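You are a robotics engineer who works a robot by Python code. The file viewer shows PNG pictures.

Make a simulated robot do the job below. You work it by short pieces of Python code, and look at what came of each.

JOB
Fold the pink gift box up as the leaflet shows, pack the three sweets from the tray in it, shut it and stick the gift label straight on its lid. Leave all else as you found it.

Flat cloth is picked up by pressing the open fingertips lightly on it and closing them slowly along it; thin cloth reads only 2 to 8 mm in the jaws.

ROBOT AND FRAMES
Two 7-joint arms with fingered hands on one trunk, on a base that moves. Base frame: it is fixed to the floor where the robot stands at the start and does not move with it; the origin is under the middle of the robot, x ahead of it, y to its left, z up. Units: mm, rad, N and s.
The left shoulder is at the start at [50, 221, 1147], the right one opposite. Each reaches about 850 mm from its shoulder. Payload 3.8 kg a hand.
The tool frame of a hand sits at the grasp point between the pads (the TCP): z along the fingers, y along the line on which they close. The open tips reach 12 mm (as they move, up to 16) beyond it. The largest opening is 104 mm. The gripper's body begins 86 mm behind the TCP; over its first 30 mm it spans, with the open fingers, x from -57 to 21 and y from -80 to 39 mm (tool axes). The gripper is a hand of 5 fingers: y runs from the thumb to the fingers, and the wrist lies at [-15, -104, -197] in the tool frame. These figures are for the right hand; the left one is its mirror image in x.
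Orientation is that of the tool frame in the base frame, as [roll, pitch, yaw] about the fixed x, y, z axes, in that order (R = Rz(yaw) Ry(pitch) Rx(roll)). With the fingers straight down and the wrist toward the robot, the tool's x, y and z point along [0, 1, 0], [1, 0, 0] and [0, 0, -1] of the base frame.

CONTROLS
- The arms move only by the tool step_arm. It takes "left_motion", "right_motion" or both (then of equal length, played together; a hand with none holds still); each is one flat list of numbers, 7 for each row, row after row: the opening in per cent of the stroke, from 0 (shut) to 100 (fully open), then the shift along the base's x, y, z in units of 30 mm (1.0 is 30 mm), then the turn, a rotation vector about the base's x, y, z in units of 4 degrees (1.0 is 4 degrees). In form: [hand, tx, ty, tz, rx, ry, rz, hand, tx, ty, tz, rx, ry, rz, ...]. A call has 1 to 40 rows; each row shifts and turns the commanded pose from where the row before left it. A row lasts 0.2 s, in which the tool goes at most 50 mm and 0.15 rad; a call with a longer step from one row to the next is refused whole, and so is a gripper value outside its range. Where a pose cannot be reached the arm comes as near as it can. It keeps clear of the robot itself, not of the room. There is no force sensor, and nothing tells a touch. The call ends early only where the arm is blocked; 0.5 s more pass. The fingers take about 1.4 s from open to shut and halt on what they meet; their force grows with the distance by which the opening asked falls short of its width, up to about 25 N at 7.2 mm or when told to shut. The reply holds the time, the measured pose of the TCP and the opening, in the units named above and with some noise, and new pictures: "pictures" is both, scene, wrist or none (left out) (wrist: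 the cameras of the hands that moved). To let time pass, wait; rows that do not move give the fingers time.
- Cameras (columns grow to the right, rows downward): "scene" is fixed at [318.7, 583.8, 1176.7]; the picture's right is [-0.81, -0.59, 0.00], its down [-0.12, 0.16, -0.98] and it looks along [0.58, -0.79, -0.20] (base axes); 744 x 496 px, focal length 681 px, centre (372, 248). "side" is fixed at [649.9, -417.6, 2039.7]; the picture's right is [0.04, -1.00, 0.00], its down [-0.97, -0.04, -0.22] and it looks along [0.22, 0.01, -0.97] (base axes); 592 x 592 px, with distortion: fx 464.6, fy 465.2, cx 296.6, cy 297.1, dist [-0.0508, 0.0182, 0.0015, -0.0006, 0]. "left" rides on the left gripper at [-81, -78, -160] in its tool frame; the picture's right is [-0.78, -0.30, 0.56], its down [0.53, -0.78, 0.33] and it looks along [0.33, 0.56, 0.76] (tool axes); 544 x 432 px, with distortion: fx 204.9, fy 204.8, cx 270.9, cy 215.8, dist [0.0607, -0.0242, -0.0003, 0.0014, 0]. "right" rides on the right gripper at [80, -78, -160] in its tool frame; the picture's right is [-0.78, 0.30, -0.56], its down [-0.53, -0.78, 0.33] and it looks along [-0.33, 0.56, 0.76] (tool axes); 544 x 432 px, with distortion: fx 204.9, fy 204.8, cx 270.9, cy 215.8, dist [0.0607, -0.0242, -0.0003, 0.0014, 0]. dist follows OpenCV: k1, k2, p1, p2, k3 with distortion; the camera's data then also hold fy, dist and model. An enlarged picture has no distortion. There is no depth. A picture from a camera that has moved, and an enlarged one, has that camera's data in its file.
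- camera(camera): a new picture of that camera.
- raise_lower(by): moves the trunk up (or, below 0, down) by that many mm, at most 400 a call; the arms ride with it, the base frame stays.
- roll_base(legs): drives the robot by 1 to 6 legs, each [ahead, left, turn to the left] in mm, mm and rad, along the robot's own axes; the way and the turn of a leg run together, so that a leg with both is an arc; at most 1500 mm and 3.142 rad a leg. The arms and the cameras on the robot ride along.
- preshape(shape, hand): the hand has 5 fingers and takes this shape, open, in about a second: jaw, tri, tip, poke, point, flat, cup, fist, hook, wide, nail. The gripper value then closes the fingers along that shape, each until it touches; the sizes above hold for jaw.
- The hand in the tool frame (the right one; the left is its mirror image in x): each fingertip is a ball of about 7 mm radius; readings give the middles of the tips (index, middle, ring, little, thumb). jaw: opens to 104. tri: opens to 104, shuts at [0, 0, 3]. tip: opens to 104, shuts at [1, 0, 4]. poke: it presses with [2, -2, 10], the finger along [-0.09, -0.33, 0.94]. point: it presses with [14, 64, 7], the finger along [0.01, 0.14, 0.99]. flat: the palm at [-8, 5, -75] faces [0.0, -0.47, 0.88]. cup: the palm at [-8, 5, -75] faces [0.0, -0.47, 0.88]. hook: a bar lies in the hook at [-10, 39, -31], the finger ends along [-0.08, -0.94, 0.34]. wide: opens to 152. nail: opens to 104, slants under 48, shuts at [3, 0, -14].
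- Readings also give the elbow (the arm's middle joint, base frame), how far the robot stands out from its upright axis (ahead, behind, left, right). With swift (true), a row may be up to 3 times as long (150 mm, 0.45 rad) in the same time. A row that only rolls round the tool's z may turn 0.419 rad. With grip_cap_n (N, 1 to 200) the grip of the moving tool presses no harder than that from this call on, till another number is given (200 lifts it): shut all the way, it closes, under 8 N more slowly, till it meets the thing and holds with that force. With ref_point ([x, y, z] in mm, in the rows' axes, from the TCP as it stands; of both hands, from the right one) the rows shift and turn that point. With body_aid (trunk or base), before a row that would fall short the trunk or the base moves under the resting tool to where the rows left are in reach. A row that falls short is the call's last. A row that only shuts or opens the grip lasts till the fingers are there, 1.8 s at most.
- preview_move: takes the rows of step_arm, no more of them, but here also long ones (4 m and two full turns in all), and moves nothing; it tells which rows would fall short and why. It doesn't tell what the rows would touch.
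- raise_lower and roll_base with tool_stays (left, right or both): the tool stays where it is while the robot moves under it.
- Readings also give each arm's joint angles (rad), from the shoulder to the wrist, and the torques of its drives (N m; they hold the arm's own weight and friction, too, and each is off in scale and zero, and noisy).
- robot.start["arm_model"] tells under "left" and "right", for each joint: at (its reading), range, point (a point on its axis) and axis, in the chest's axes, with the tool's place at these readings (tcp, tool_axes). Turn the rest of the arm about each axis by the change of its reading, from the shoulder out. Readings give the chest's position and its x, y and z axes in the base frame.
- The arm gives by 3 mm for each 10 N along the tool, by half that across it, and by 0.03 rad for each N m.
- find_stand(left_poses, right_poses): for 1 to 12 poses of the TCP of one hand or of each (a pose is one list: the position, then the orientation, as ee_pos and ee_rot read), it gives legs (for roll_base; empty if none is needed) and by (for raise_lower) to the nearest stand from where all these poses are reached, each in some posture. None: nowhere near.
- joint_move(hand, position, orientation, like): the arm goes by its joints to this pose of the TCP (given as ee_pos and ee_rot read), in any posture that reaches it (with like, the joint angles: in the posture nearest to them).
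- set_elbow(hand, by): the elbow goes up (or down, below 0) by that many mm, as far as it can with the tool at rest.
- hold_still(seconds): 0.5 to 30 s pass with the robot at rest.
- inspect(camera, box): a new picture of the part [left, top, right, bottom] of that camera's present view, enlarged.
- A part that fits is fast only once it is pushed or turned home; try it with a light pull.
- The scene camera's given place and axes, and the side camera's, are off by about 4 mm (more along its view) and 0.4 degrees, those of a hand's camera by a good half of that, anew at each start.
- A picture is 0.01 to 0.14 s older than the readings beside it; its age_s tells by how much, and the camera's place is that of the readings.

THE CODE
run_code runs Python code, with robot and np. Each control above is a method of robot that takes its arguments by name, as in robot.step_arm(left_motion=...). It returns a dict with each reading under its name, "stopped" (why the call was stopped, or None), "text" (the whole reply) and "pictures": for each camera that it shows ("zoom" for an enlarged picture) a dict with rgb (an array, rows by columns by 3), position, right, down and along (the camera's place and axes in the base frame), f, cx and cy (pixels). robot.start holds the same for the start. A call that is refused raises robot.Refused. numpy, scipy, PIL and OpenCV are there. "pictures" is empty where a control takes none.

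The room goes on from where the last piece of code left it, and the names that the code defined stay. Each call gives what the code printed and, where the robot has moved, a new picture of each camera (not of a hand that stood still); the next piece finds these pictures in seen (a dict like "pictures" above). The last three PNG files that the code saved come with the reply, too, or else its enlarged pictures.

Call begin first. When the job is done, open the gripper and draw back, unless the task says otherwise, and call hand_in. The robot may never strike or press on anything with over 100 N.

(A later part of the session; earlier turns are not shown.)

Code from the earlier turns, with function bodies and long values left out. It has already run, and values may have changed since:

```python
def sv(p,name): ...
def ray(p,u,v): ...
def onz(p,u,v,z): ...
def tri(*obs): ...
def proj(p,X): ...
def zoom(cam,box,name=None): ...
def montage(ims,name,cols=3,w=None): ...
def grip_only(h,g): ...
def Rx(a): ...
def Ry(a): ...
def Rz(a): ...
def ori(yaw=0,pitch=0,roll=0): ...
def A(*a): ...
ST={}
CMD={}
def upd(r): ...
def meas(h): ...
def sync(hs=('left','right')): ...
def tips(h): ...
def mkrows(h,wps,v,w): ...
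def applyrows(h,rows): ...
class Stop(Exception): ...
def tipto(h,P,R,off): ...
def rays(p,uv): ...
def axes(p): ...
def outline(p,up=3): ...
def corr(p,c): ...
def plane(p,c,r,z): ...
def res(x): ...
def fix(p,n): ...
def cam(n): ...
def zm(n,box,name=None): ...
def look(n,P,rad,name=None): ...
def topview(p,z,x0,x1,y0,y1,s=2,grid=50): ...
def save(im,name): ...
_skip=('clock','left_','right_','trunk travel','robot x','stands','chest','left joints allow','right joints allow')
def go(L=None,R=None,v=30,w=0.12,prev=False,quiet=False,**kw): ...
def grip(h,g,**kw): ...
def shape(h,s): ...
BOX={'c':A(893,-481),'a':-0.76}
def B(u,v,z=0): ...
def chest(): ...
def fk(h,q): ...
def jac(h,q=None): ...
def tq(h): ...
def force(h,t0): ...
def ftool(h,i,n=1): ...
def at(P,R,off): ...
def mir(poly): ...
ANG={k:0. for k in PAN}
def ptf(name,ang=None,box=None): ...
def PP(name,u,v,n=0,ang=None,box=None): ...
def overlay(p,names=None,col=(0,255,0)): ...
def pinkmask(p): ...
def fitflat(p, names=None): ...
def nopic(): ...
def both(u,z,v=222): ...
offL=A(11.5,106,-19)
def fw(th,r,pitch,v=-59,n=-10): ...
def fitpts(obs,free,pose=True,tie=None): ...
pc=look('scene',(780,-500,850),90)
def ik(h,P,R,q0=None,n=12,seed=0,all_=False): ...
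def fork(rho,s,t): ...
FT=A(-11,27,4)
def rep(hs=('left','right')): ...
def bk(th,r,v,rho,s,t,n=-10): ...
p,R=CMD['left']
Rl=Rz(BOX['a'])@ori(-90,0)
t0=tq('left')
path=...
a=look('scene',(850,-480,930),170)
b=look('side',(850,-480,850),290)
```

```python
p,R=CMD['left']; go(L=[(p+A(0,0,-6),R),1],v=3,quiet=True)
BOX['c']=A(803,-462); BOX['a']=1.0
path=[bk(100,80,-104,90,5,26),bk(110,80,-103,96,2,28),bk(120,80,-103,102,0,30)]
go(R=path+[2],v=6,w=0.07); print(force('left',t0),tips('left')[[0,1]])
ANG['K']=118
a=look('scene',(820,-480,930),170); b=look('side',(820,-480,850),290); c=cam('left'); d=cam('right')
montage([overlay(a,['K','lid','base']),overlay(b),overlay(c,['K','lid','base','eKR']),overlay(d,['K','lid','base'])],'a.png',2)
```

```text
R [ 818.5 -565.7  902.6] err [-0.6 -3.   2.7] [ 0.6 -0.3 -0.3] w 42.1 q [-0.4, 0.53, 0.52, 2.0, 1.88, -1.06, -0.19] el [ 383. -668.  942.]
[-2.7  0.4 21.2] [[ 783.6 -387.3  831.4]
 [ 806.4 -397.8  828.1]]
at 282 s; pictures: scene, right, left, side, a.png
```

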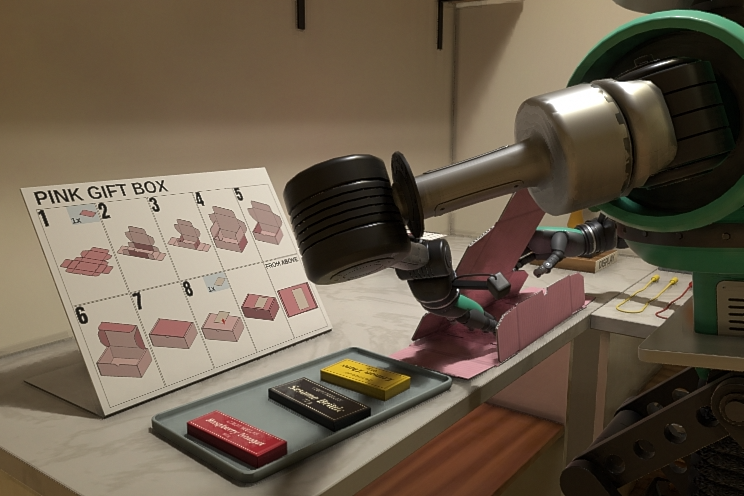

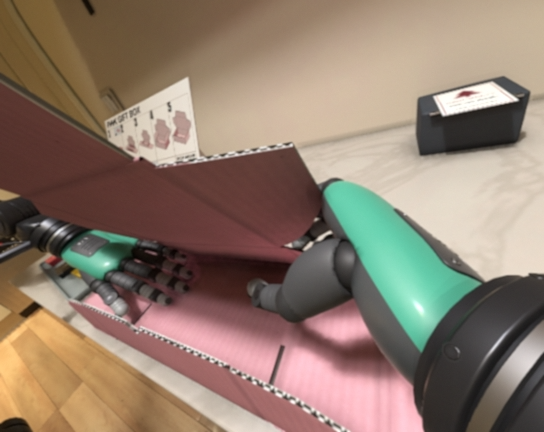

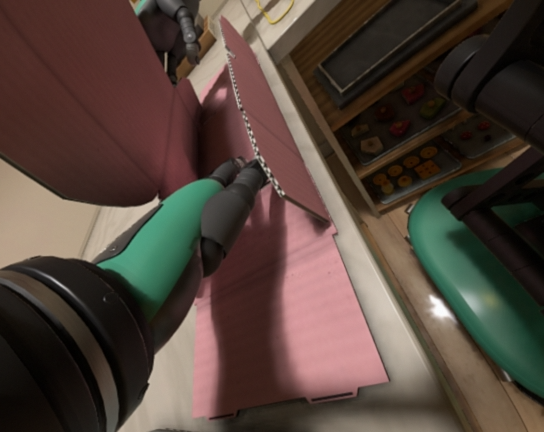

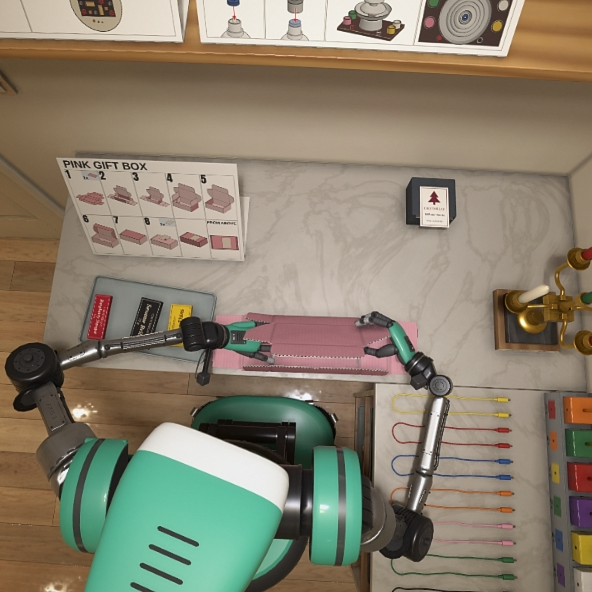

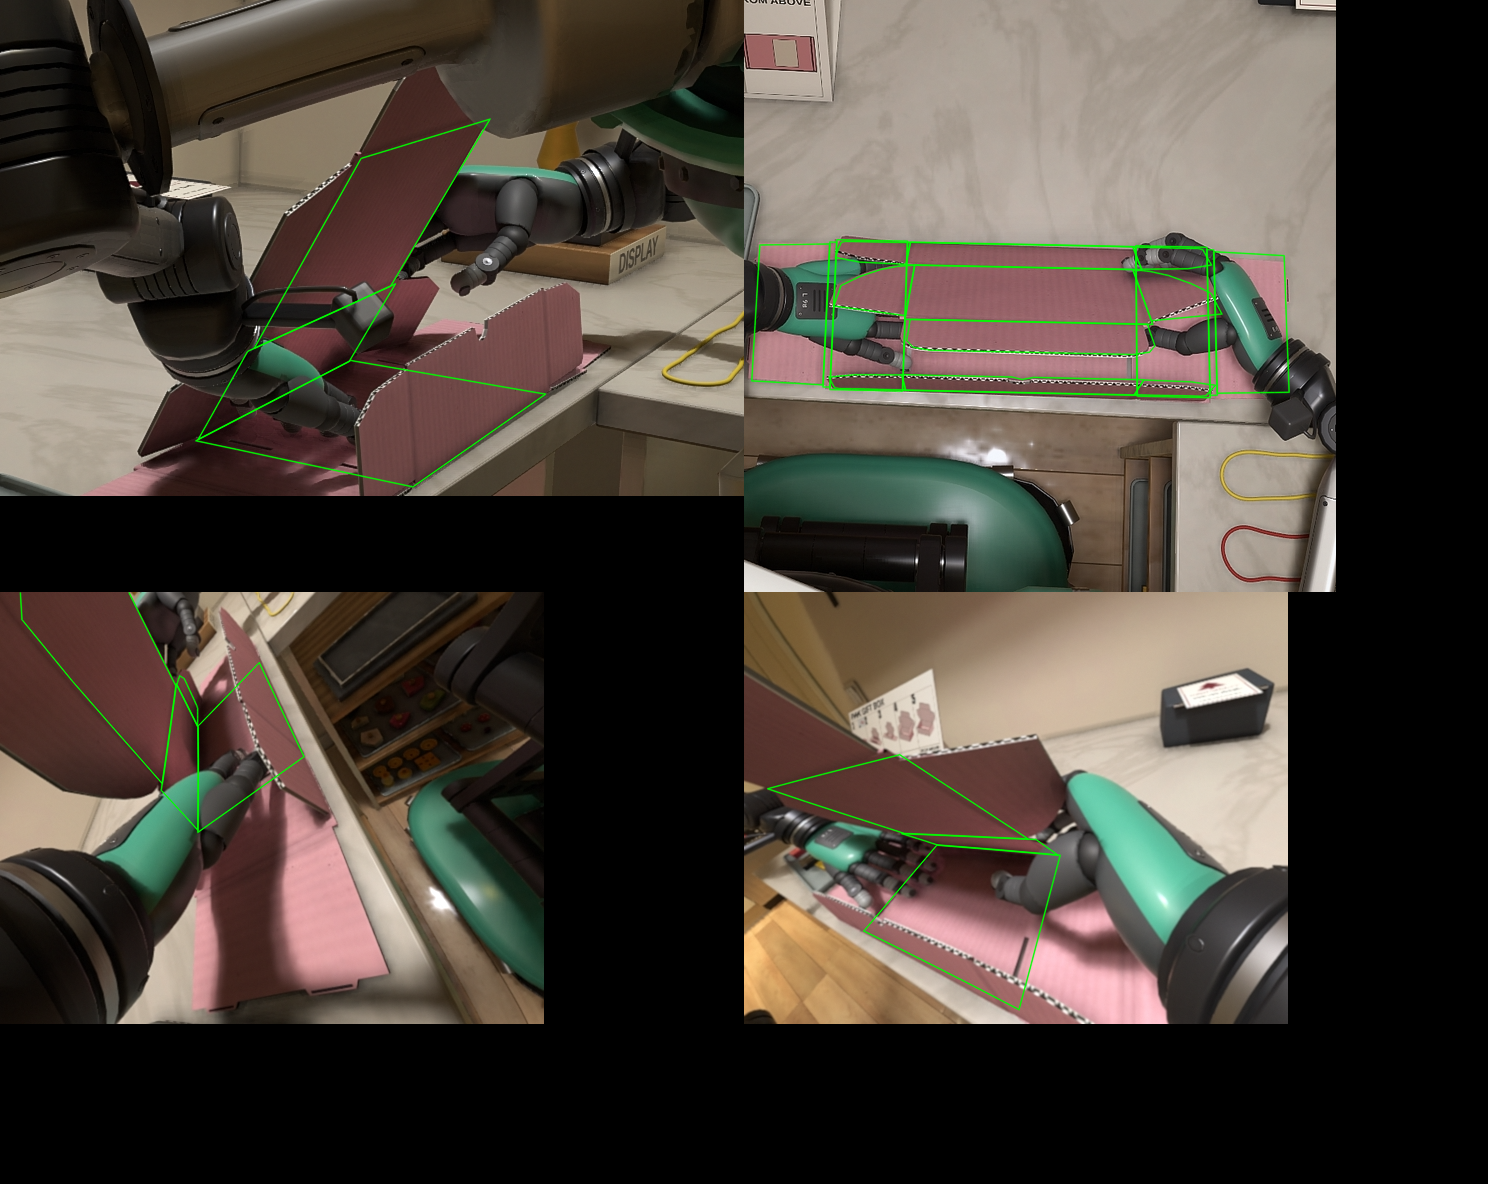

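```python
go(R=[12],quiet=True)
path=[bk(110,80,-103,96,2,28),bk(100,80,-104,90,5,26),bk(88,80,-106,82,8,24),bk(76,82,-108,74,10,20)]
go(R=path+[2],v=8,w=0.07,quiet=True)
ANG['K']=88
a=look('scene',(820,-480,930),170); b=look('side',(820,-480,850),290)
montage([overlay(a,['K','lid','base']),overlay(b)],'a.png',2)
```

```text
at 288 s; pictures: scene, right, side, a.png
```

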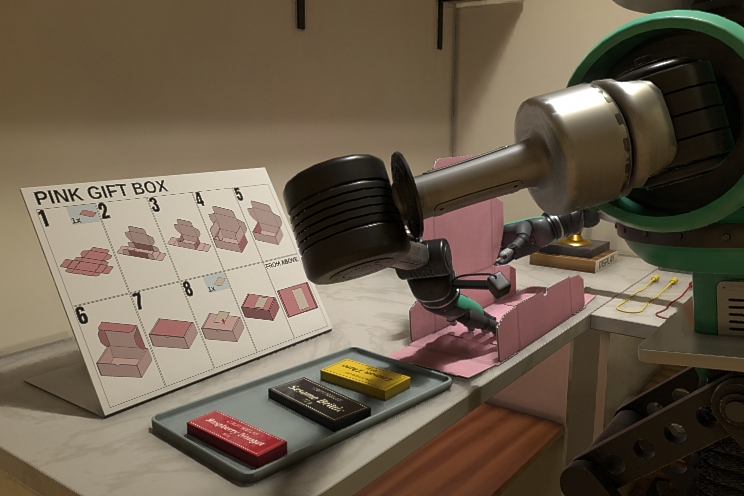

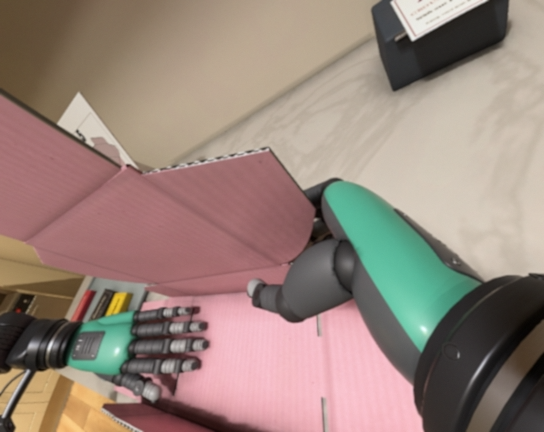

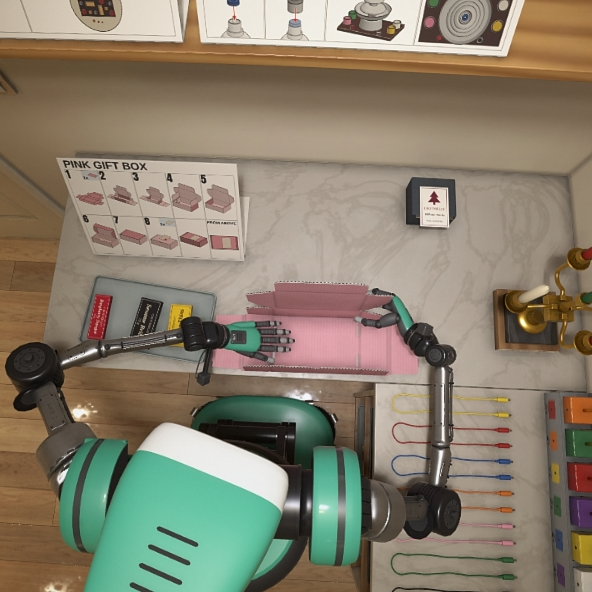

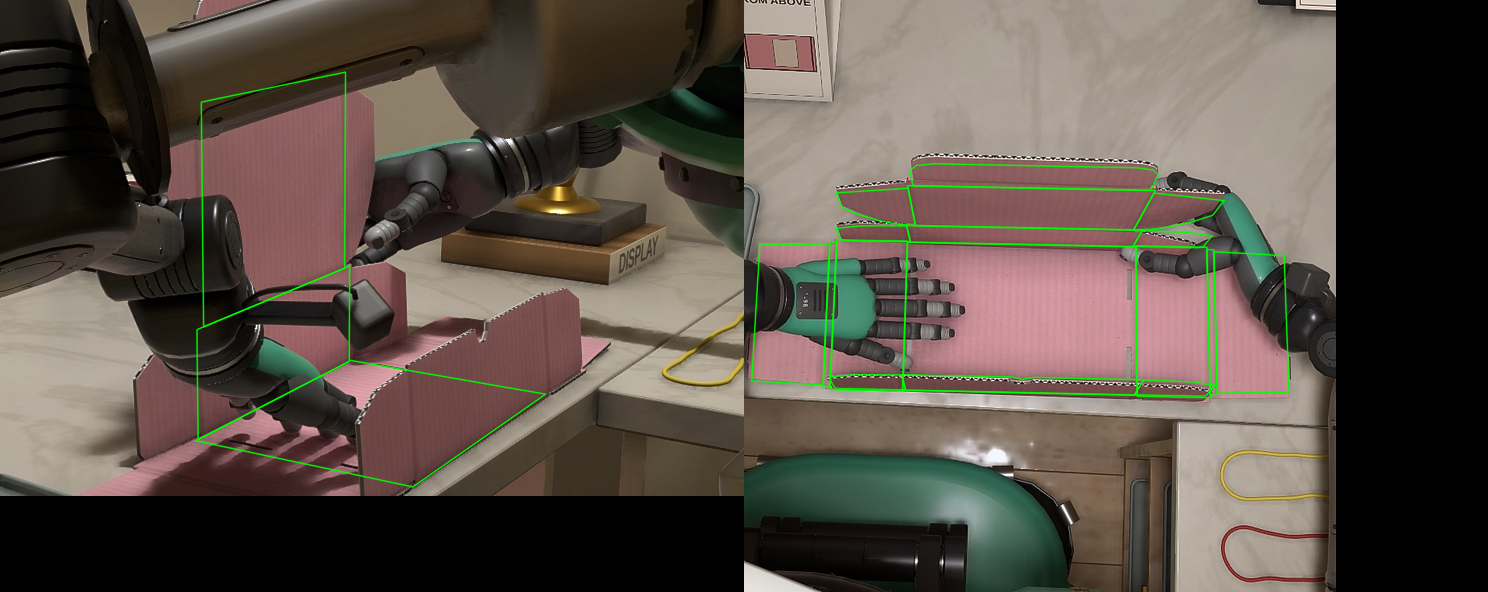

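```python
fitpts([(b,'iR',(68.5,-266),(543,257)),(b,'iR',(-68.5,-266),(546,396)),(b,'iL',(68.5,266),(16,244)),(b,'iL',(-68.5,266),(9,379)),(b,'base',(39.5,-109.5),(385,284)),(b,'base',(-39.5,-109.5),(385,362)),
 (b,'lid',(292.5,104.5),(165,183)),(b,'lid',(292.5,-104.5),(412,188)),(b,'K',(147.5,113),(161,225)),(b,'F',(-147,10),(270,379))],['K','lid','F'])
def ob(yaw=0,pitch=0,roll=0): return Rz(BOX['a'])@ori(yaw,pitch,roll)
p,R=CMD['right']
go(R=[(p+A(-5,-90,45),R)],v=15,quiet=True)
go(R=[(B(-50,-200,170),ob(30,10)),(B(-70,-60,130),ob(5,0))],w=0.1)
FJ=A(-5,27,4)
def ff(th,r=60,v=-60):
    R=ob(0,(90-th)*0.6); return (at(PP('F',-74.5-r,v,10,{'F':th}),R,FJ),R)
go(R=[(ff(110)[0]+A(0,0,50),ff(110)[1]),ff(110)],v=15)
print(tips('right'),PP('F',-134.5,-60))
save(overlay(look('scene',B(-60,-60,60),90),['F']),'a.png')
```

```text
box [ 801.9 -462.3] 0.6 {'K': 87.4, 'lid': -0.5, 'F': 97.0} res [2.5 1.2 0.9 1.8 2.  1.6 0.7 0.7 2.5 2. ]
!! None ['right hand out of reach, approached as far as the arm can: row 17 (row 17: joint 4 at its end (1 is at the shoulder); short by 26.0 mm and 0.087 rad)']
R [ 748.8 -631.7  977.7] err [  16.2 -108.6   29.2] [ 2.4 -7.6 19.4] w 41.9 q [-0.56, 0.65, 1.01, 2.51, 1.43, -1.39, -0.28] el [ 355. -706.  994.]
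R [ 749.3 -627.3  913.3] err [  16.9 -109.2   30.8] [ 5.8 -7.5 18.4] w 41.9 q [-0.64, 0.78, 0.82, 2.44, 1.26, -1.35, -0.1] el [ 359. -728. 1014.]
[[ 774.1 -612.3  908.5]
 [ 779.1 -627.2  907.4]
 [ 785.6 -643.5  910.2]
 [ 793.2 -656.5  920.3]
 [ 722.2 -637.8  911.8]] [ 735.4 -523.1  879.6]
at 296 s; pictures: scene, right, side, a.png
```

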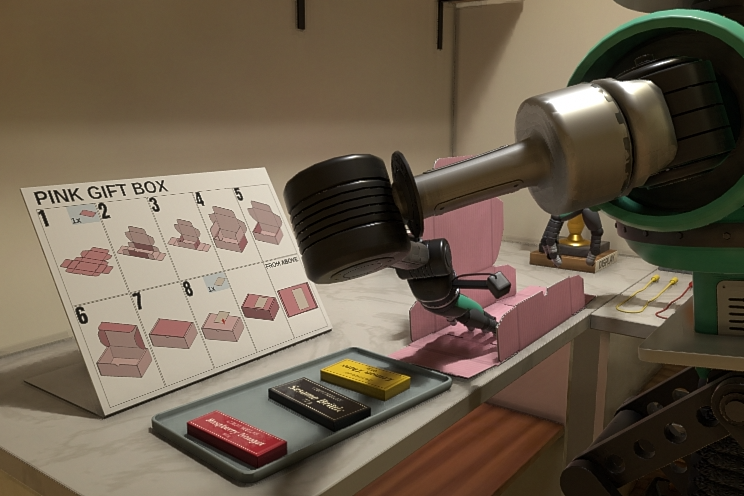

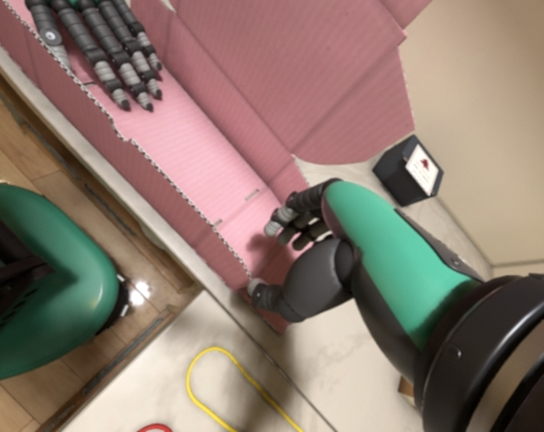

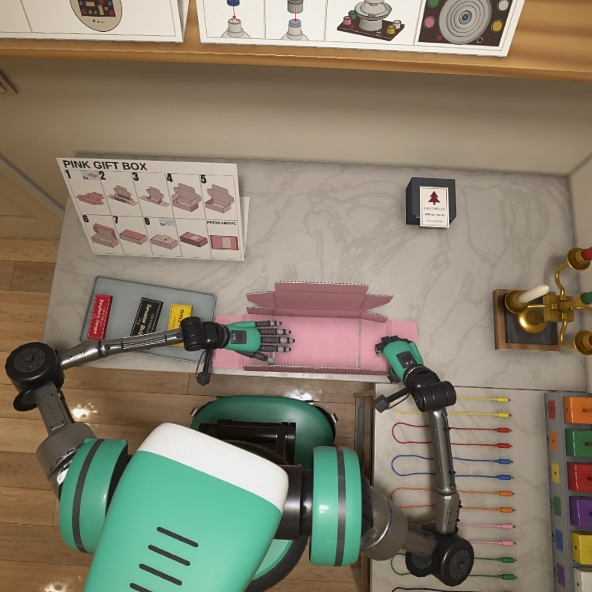

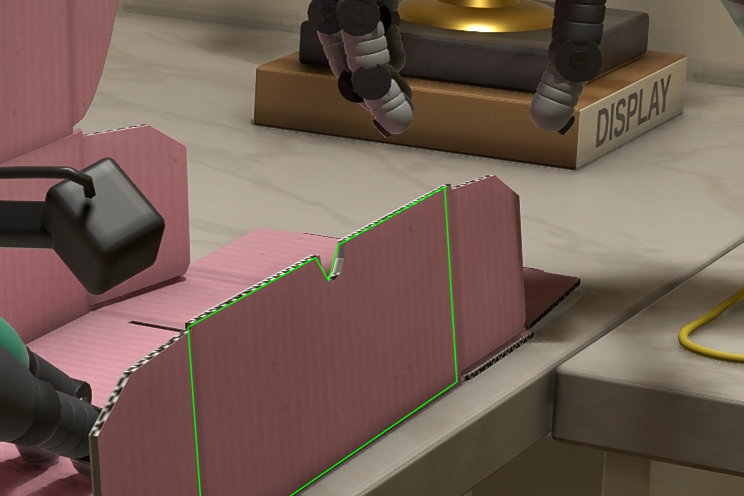

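```python
def go(L=None,R=None,v=30,w=0.12,prev=False,quiet=False,check=True,**kw):
    rows={}
    if L is not None: rows['left']=mkrows('left',L,v,w)
    if R is not None: rows['right']=mkrows('right',R,v,w)
    n=max(len(x) for x in rows.values())
    for h in rows: rows[h]=rows[h]+[[rows[h][-1][0],0,0,0,0,0,0]]*(n-len(rows[h]))
    for i in range(0,n,40):
        args={h+'_motion':[float(x) for row in rows[h][i:i+40] for x in row] for h in rows}
        if check or prev:
            t=robot.preview_move(**args)['text']; t='\n'.join(l for l in t.split('\n') if 'fingertips at' not in l)
            if prev: print(n,'rows:',t); return
            if 'every row is in reach' not in t: print('PREVIEW',n,'rows, chunk',i,t); raise Stop('preview')
        r=upd(robot.step_arm(**args,**kw))
        for h in rows: applyrows(h,rows[h][i:i+40])
        extra=[l for l in r['text'].split('\n') if not l.startswith(_skip)]
        if r['stopped'] or extra:
            print('!!',r['stopped'],extra); rep(rows); sync(list(rows)); raise Stop(r['stopped'])
    if not quiet: rep(rows)
    return r
def drive(a,l=0,t=0,**kw):
    r=upd(robot.roll_base(legs=[[a,l,t]],**kw)); print(r['stopped'],ST['robot x, y, heading']); sync()
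def trunk(by,**kw):
    r=upd(robot.raise_lower(by=by,**kw)); print(r['stopped'],ST['chest position']); sync()
sync(['right'])
p,R=CMD['left']; pr,Rr=CMD['right']
go(L=[(p+A(0,0,40),R),(p+A(5,30,120),R)],R=[(pr+A(60,0,50),Rr)],v=15,quiet=True)
drive(-110)
trunk(40)
rep()
```

```text
None [325.1, -289.5, -0.004]
None [320.3, -286.7, 1212.8]
L [ 684.1 -258.7  945.9] err [0. 0. 0.] [0. 0. 0.] w 96.0 q [1.02, 0.85, -1.12, 2.14, 1.42, -1.13, -0.36] el [ 539.  135. 1096.]
R [ 698.6 -627.3 1000.6] err [0. 0. 0.] [0. 0. 0.] w 41.9 q [-0.2, 0.94, 0.56, 2.27, 1.26, -1.51, 0.02] el [ 336. -750. 1051.]
at 302 s; pictures: scene, right, left, side
```

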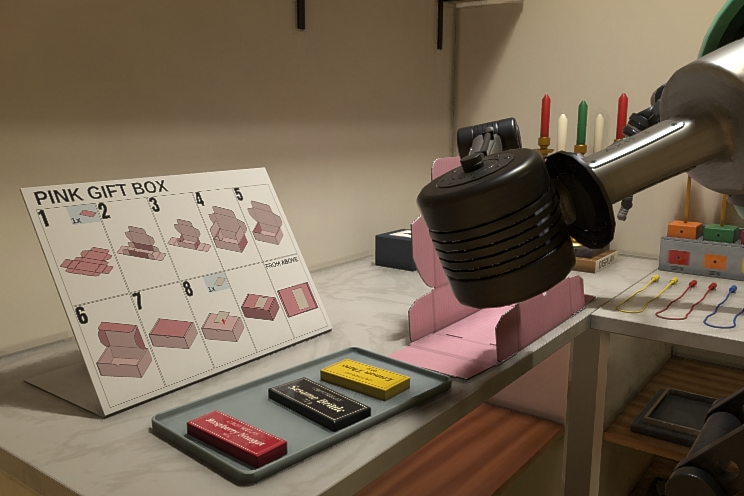

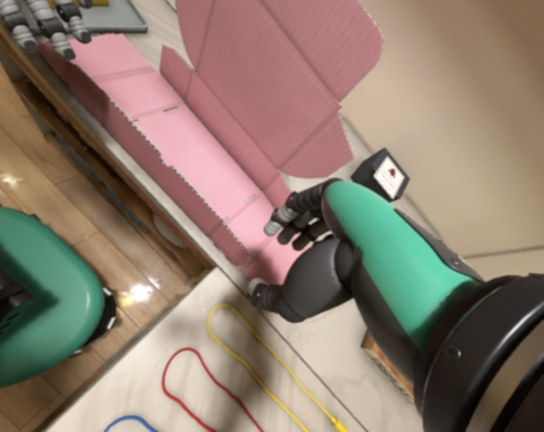

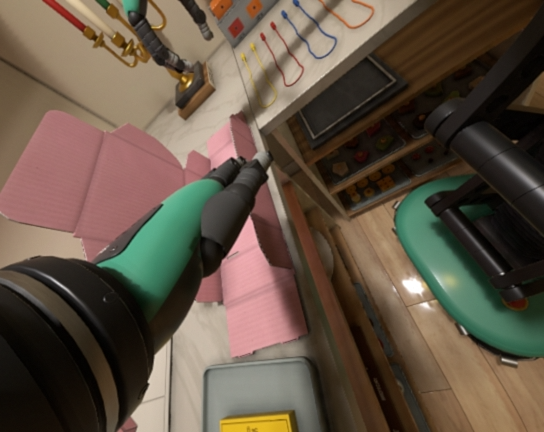

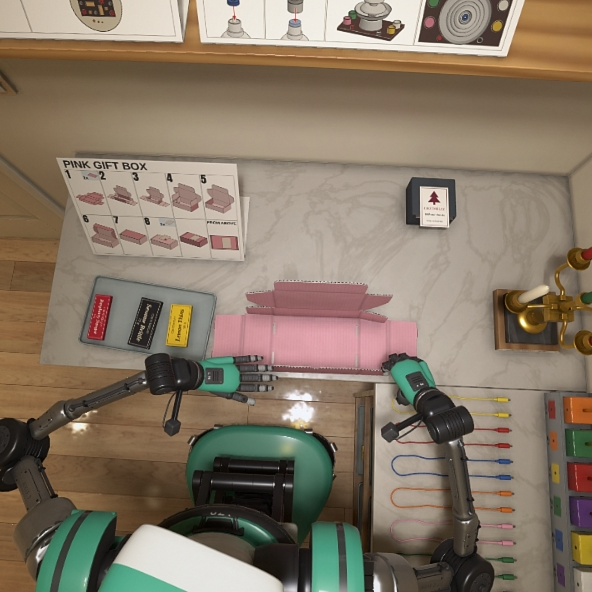

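```python
p,R=CMD['left']
go(L=[(B(-40,130,170),ob(-80))],quiet=True)
shape('left','jaw'); grip('left',70)
go(L=[(B(-5,95,120),ob(-80)),(B(-5,95,25),ob(-80))],v=20,quiet=True); t0=tq('left')
go(L=[(B(-5,95,7),ob(-80)),1],v=4); print(force('left',t0))
go(R=[(ff(110)[0]+A(0,0,60),ff(110)[1]),ff(110)],v=20,quiet=True)
print(tips('right')[[0,1,2,4]],PP('F',-134.5,-60))
go(R=[ff(t) for t in (100,90,80,70,63)]+[16],v=6)
ANG['F']=64; a=overlay(look('scene',B(-60,-60,60),90),['F'])
go(R=[ff(t) for t in (75,90,104)]+[1],v=8,quiet=True)
ANG['F']=90; pc=look('scene',B(-60,-60,60),90)
montage([a,overlay(pc,['F'])],'a.png',2)
```

```text
L [ 795.9 -371.2  834.1] err [-0.  -3.8  8.6] [-0.1 -0.3 -0.1] w 72.7 q [1.02, 0.33, -1.26, 1.43, 1.25, -0.96, -0.46] el [ 599.    2. 1051.]
[-4.1  3.5 17.2]
[[ 758.  -513.4  876.1]
 [ 757.9 -529.2  876.2]
 [ 759.4 -546.4  880.3]
 [ 701.8 -520.3  888.2]] [ 735.4 -523.1  879.6]
!! None ['right hand out of reach, approached as far as the arm can: row 8 (row 8: joint 4 at its end (1 is at the shoulder); short by 3.0 mm and 0.035 rad)']
R [ 691.7 -519.9  880.5] err [ 9.  -1.3  6.2] [ 0.2  5.8 -0.2] w 42.7 q [-0.41, 1.15, -0.12, 2.51, 0.14, -1.04, 1.07] el [ 324. -770. 1088.]
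Traceback (most recent call last):
  File "code47", line 9, in <module>
    go(R=[ff(t) for t in (100,90,80,70,63)]+[16],v=6)
    ~~^^^^^^^^^^^^^^^^^^^^^^^^^^^^^^^^^^^^^^^^^^^^^^^
  File "code46", line 18, in go
    print('!!',r['stopped'],extra); rep(rows); sync(list(rows)); raise Stop(r['stopped'])
                                                                 ^^^^^^^^^^^^^^^^^^^^^^^^
Stop: None
at 315 s; pictures: scene, right, left, side
```

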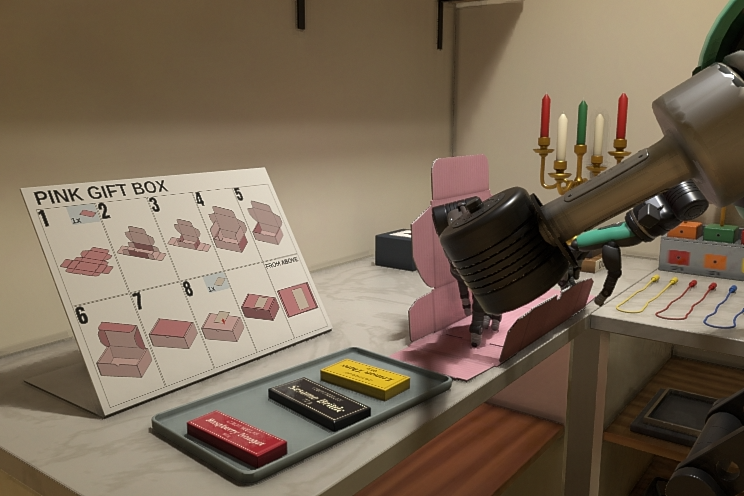

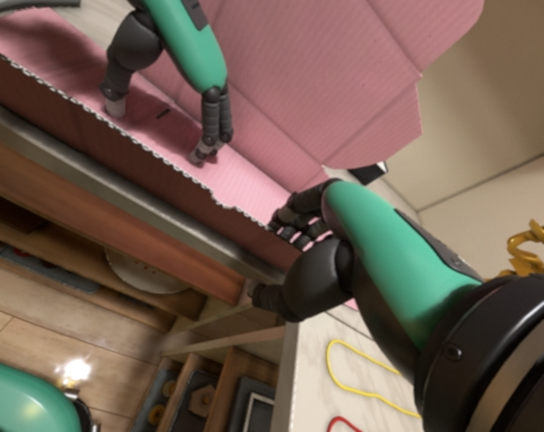

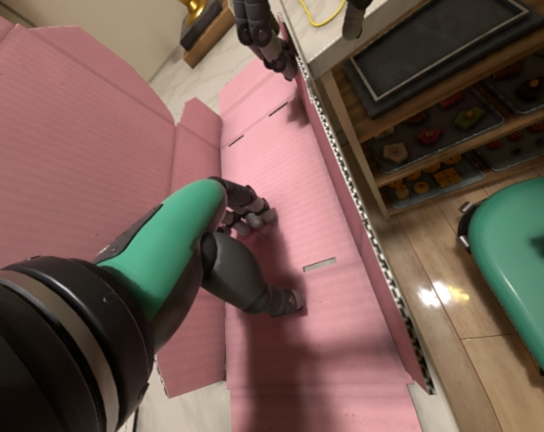

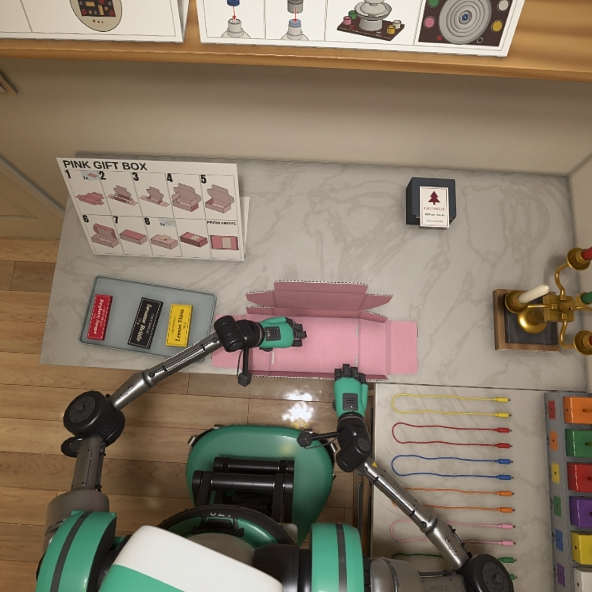

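```python
ANG['F']=68; a=overlay(look('scene',B(-60,-60,60),90),['F'])
go(R=[8],quiet=True)
go(R=[ff(t) for t in (80,92,104)]+[1],v=8,quiet=True)
ANG['F']=90; pc=look('scene',B(-60,-60,60),90); b=look('side',B(0,0,30),290)
montage([a,overlay(pc,['F']),overlay(b)],'a.png',3)
```

```text
at 319 s; pictures: scene, right, left, side
```

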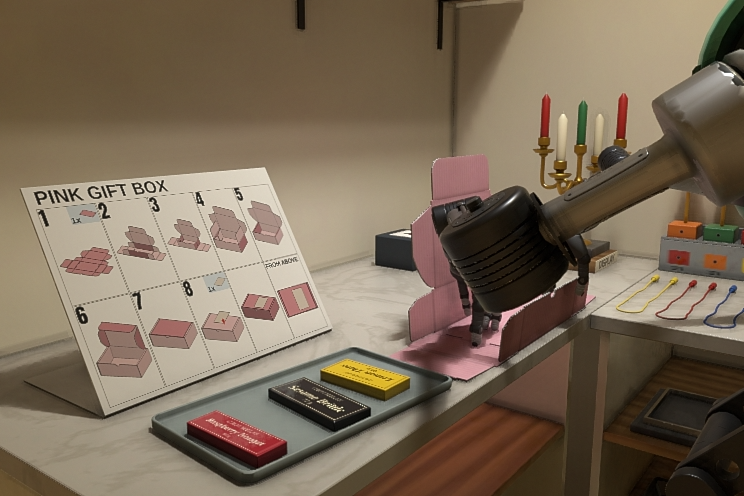

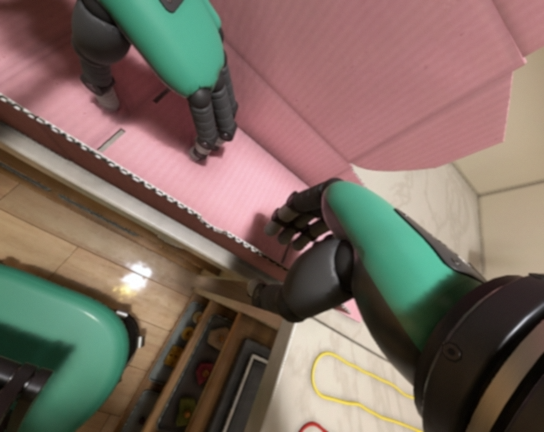

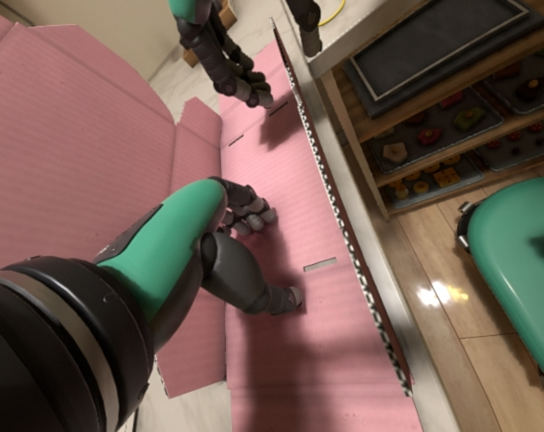

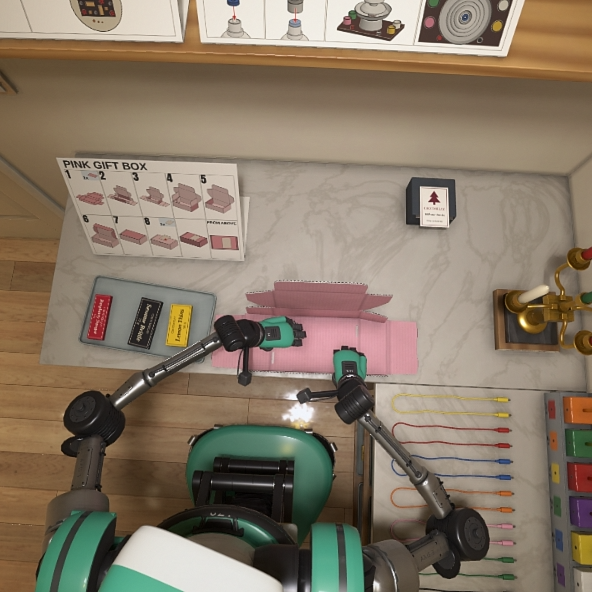

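```python
montage([overlay(pc,['F']),overlay(b)],'a.png',2)
```

```text
at 319 s; pictures: a.png
```

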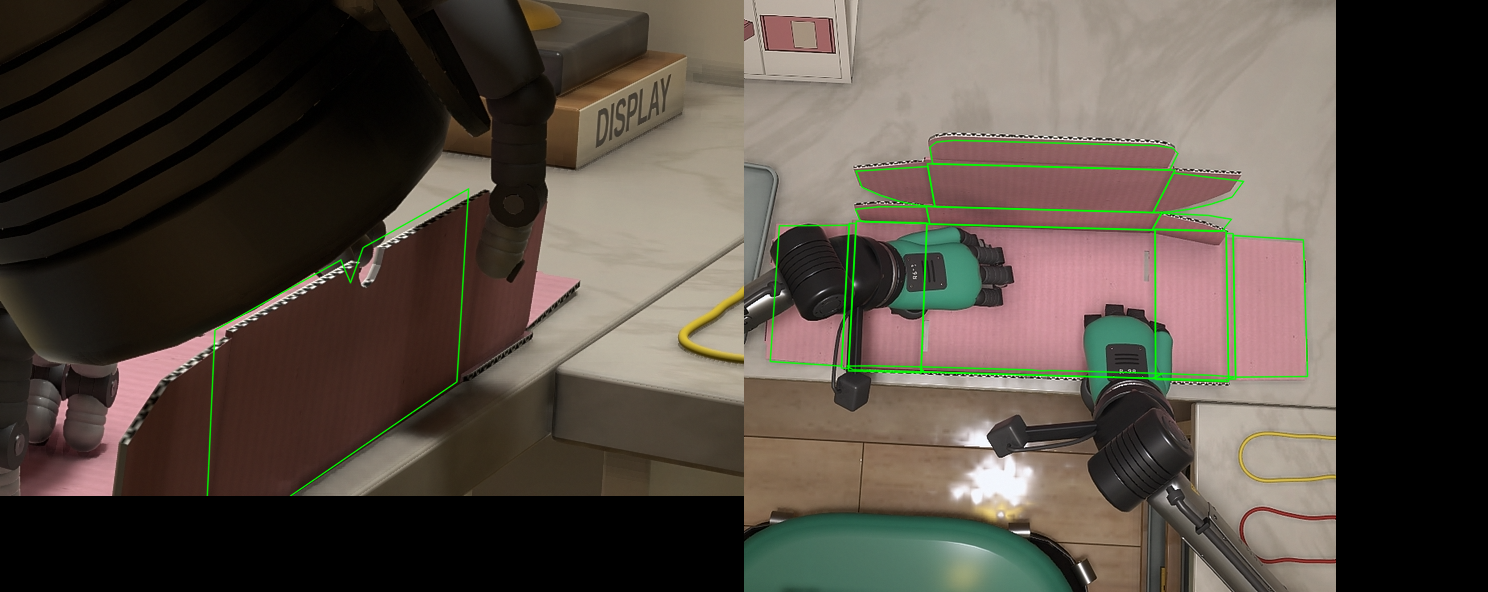

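```python
TJ=A(0.5,-27.7,3.4)
def ft(th,r=60,v=-60):
    R=ob(0,-8); return (at(PP('F',-74.5-r,v,-10,{'F':th}),R,TJ),R)
go(R=[ft(t) for t in (88,100,110,119)]+[15],v=6)
ANG['F']=117; a=overlay(look('scene',B(-60,-60,60),90),['F'])
go(R=[ft(t) for t in (105,90,78)]+[1],v=8,quiet=True)
ANG['F']=90; pc=look('scene',B(-60,-60,60),90)
montage([a,overlay(pc,['F'])],'a.png',2,600)
```

```text
R [ 774.9 -522.5  877.2] err [-1.4  0.6  0.4] [-0.3 -0.1 -0.1] w 42.0 q [0.35, 0.89, -0.46, 2.09, 0.62, -1.4, 0.67] el [ 438. -725. 1031.]
at 326 s; pictures: scene, right, side, a.png
```

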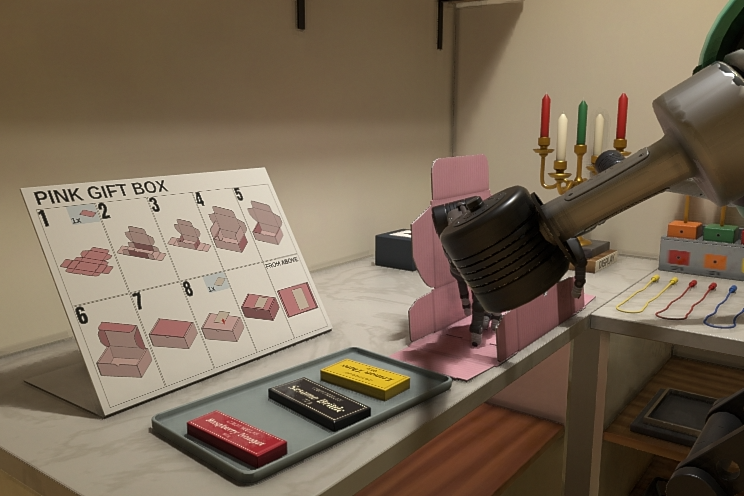

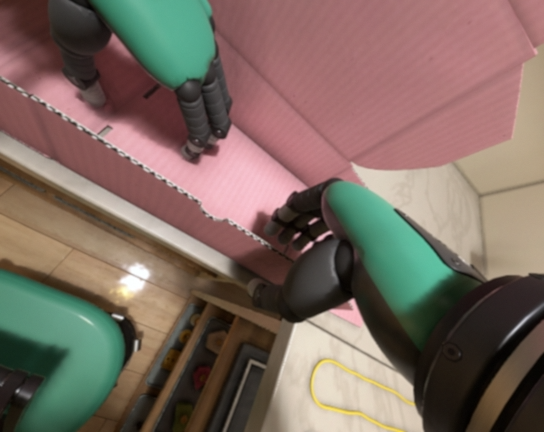

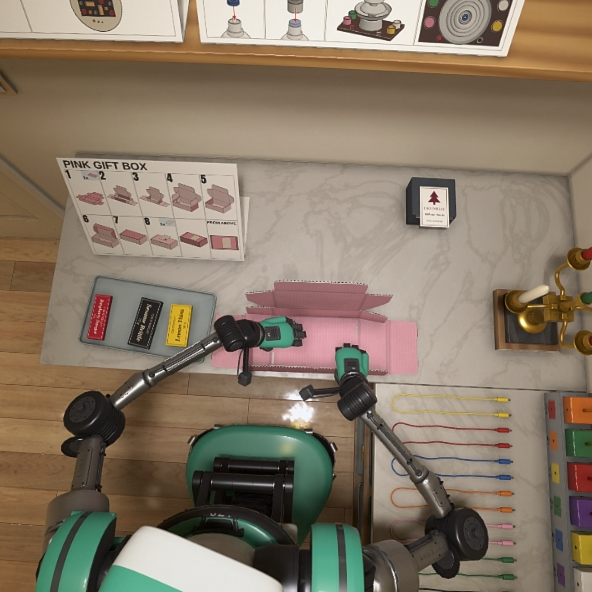

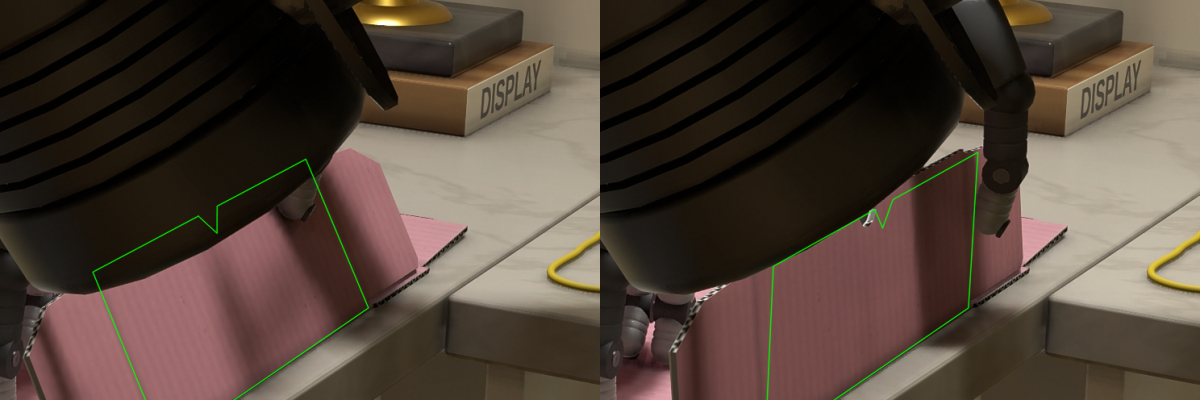

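```python
def ff(th,r=60,v=-60):
    R=ob(0,-6); return (at(PP('F',-74.5-r,v,10,{'F':th}),R,FJ),R)
go(R=[ff(t) for t in (100,90,80,72)]+[10],v=6)
ANG['F']=73; a=overlay(look('scene',B(-60,-60,60),90),['F'])
go(R=[ff(t) for t in (85,104)]+[1],v=8,quiet=True)
ANG['F']=88; pc=look('scene',B(-60,-60,60),90)
montage([a,overlay(pc,['F'])],'a.png',2,600)
```

```text
R [ 692.9 -519.1  886.7] err [ 0.3 -0.6 -0.3] [-0.3 -0.1  0.2] w 41.8 q [0.01, 1.11, -0.29, 2.41, 0.59, -1.33, 0.86] el [ 375. -766. 1072.]
at 331 s; pictures: scene, right, side, a.png
```

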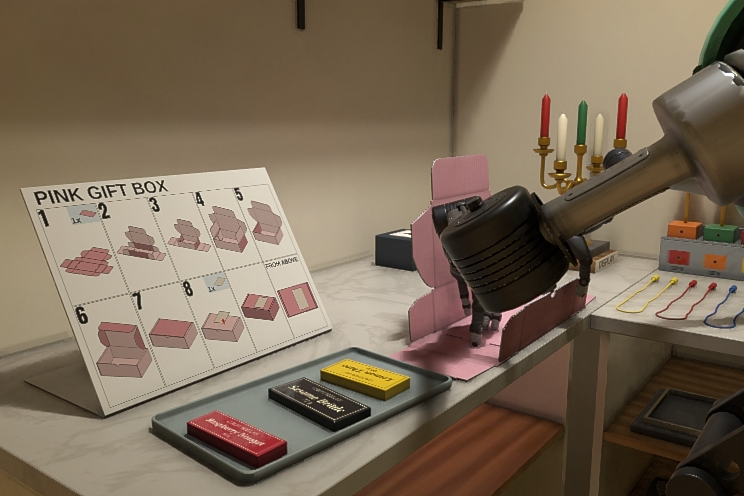

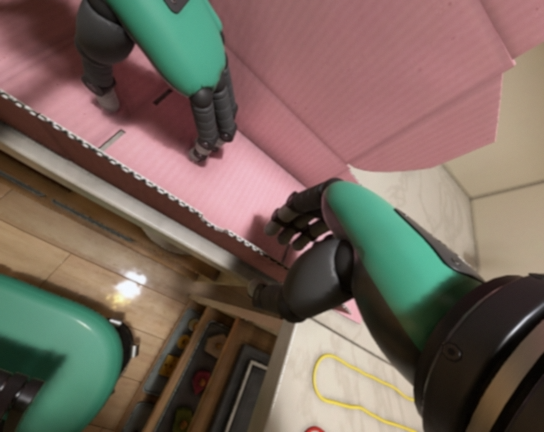

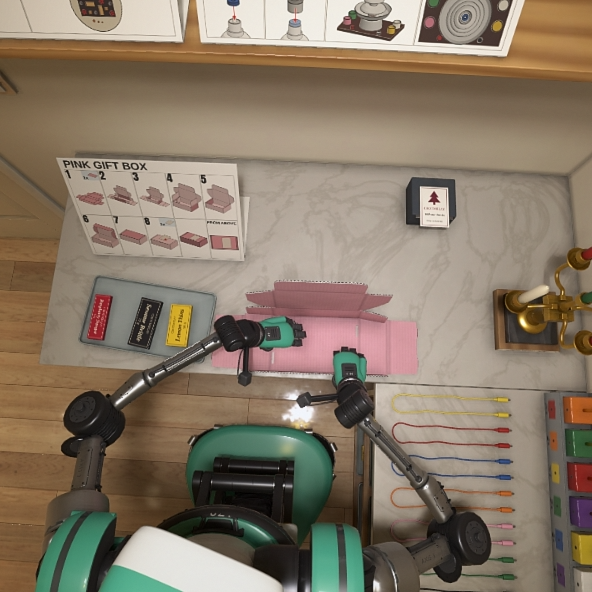

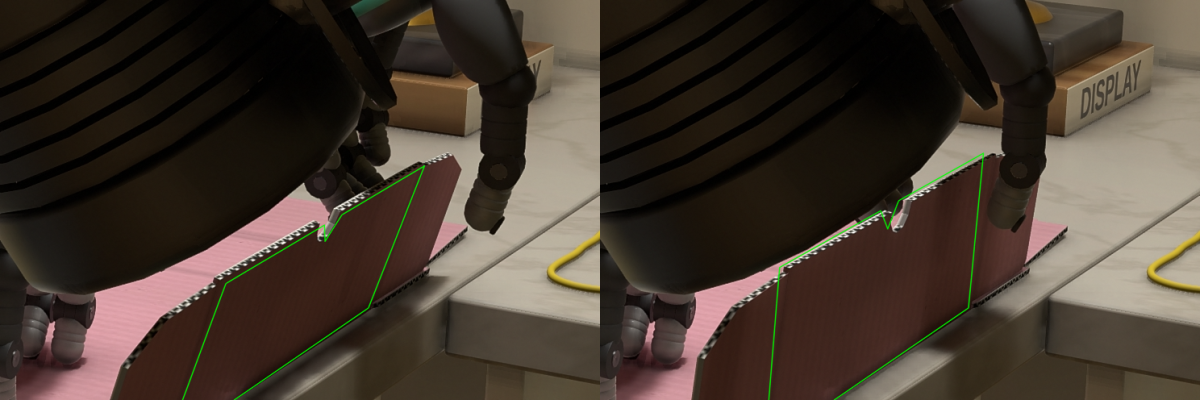

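```python
ANG['F']=85; ANG['eKR']=13; ANG['flR']=-5
p,R=CMD['right']
IJ=A(6,33,4)
def ek(th,r=60,h=38,yaw=20,roll=15,n=-10):
    R=ob(yaw,0,roll); return (at(PP('eKR',74.5+h,-113-r,n,{'eKR':th}),R,IJ),R)
P0,R0_=ek(-3,105)
go(R=[(p+A(0,0,70),R,50),(P0+A(-30,0,90),R0_),(P0,R0_)],v=25,quiet=True)
print(ST['right_fingertips'])
go(R=[ek(-3,62),1],v=10)
b=look('side',B(30,-130,40),120)
montage([overlay(b,['eKR','K','flR']),cam('left')],'a.png',2)
```

```text
[[5.7, 32.9, 4.2], [-11.5, 32.8, 4.1], [-26.6, 33.1, 0.6], [-42.3, 35.7, -12.0], [-0.3, -34.4, 2.7]]
R [ 864.5 -653.1  859.7] err [-0.3  0.6  0. ] [-0.1 -0.4  0. ] w 51.0 q [0.48, 0.85, -0.24, 1.35, 1.35, -1.13, -0.38] el [ 462. -719. 1040.]
at 336 s; pictures: scene, right, side, a.png
```

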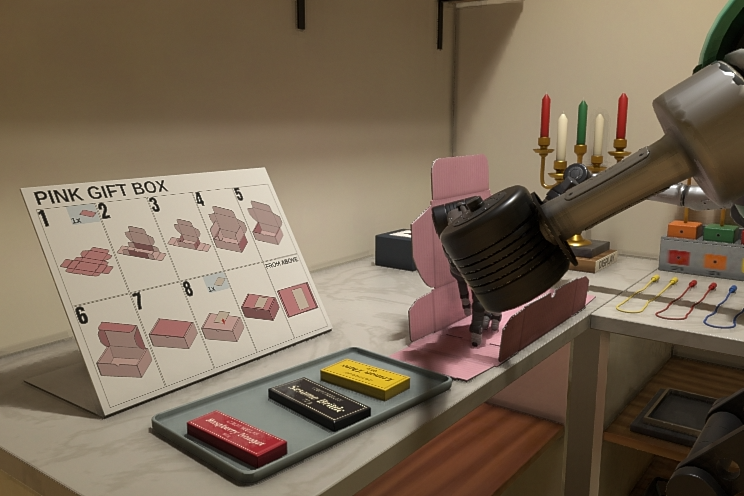

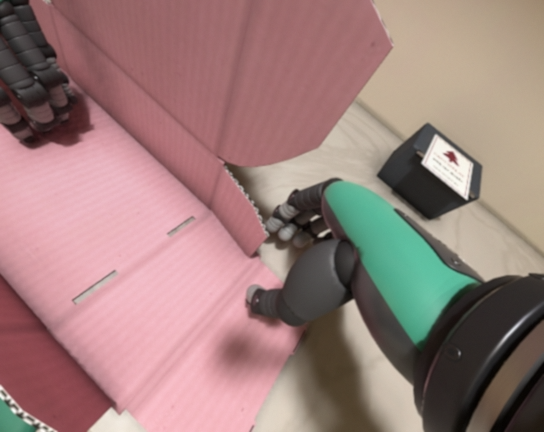

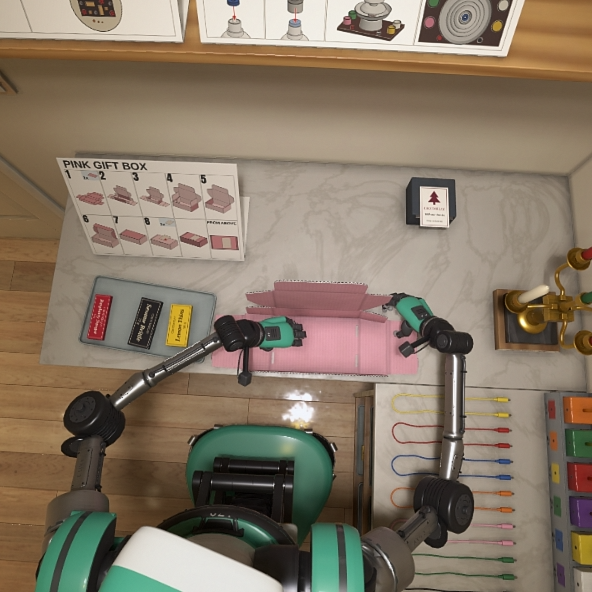

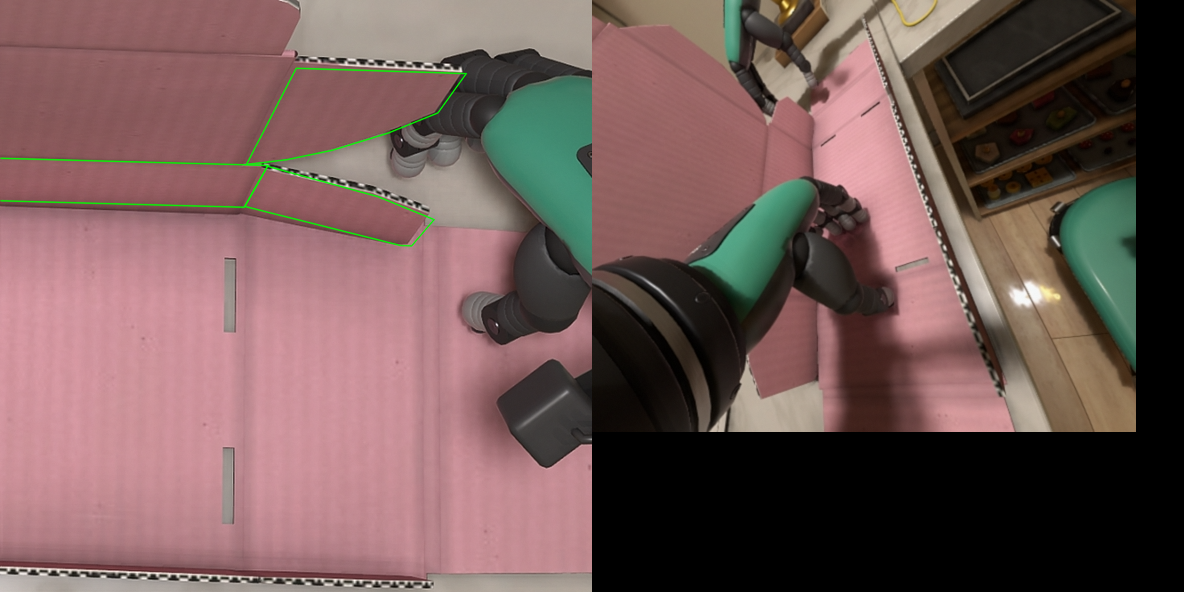

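```python
path=[ek(10,60),ek(25,58),ek(40,56),ek(55,55),ek(70,55,roll=12),ek(85,55,roll=9),ek(100,55,roll=6),ek(112,55,roll=5),ek(122,55,roll=5)]
go(R=path+[15],v=7)
ANG['eKR']=120; a=overlay(look('side',B(20,-110,40),110),['eKR','K'])
go(R=[ek(105,55,roll=5),ek(90,55,roll=8),ek(70,56,roll=12),1],v=10,quiet=True)
ANG['eKR']=90; b=look('side',B(20,-110,40),110)
montage([a,overlay(b,['eKR','K'])],'a.png',2)
```

```text
R [ 798.3 -571.7  864.7] err [-0.3  0.2  0.9] [ 0.1 -0.5  0.1] w 52.0 q [0.16, 0.97, -0.22, 1.92, 1.02, -1.01, 0.06] el [ 404. -745. 1046.]
at 346 s; pictures: scene, right, side, a.png
```

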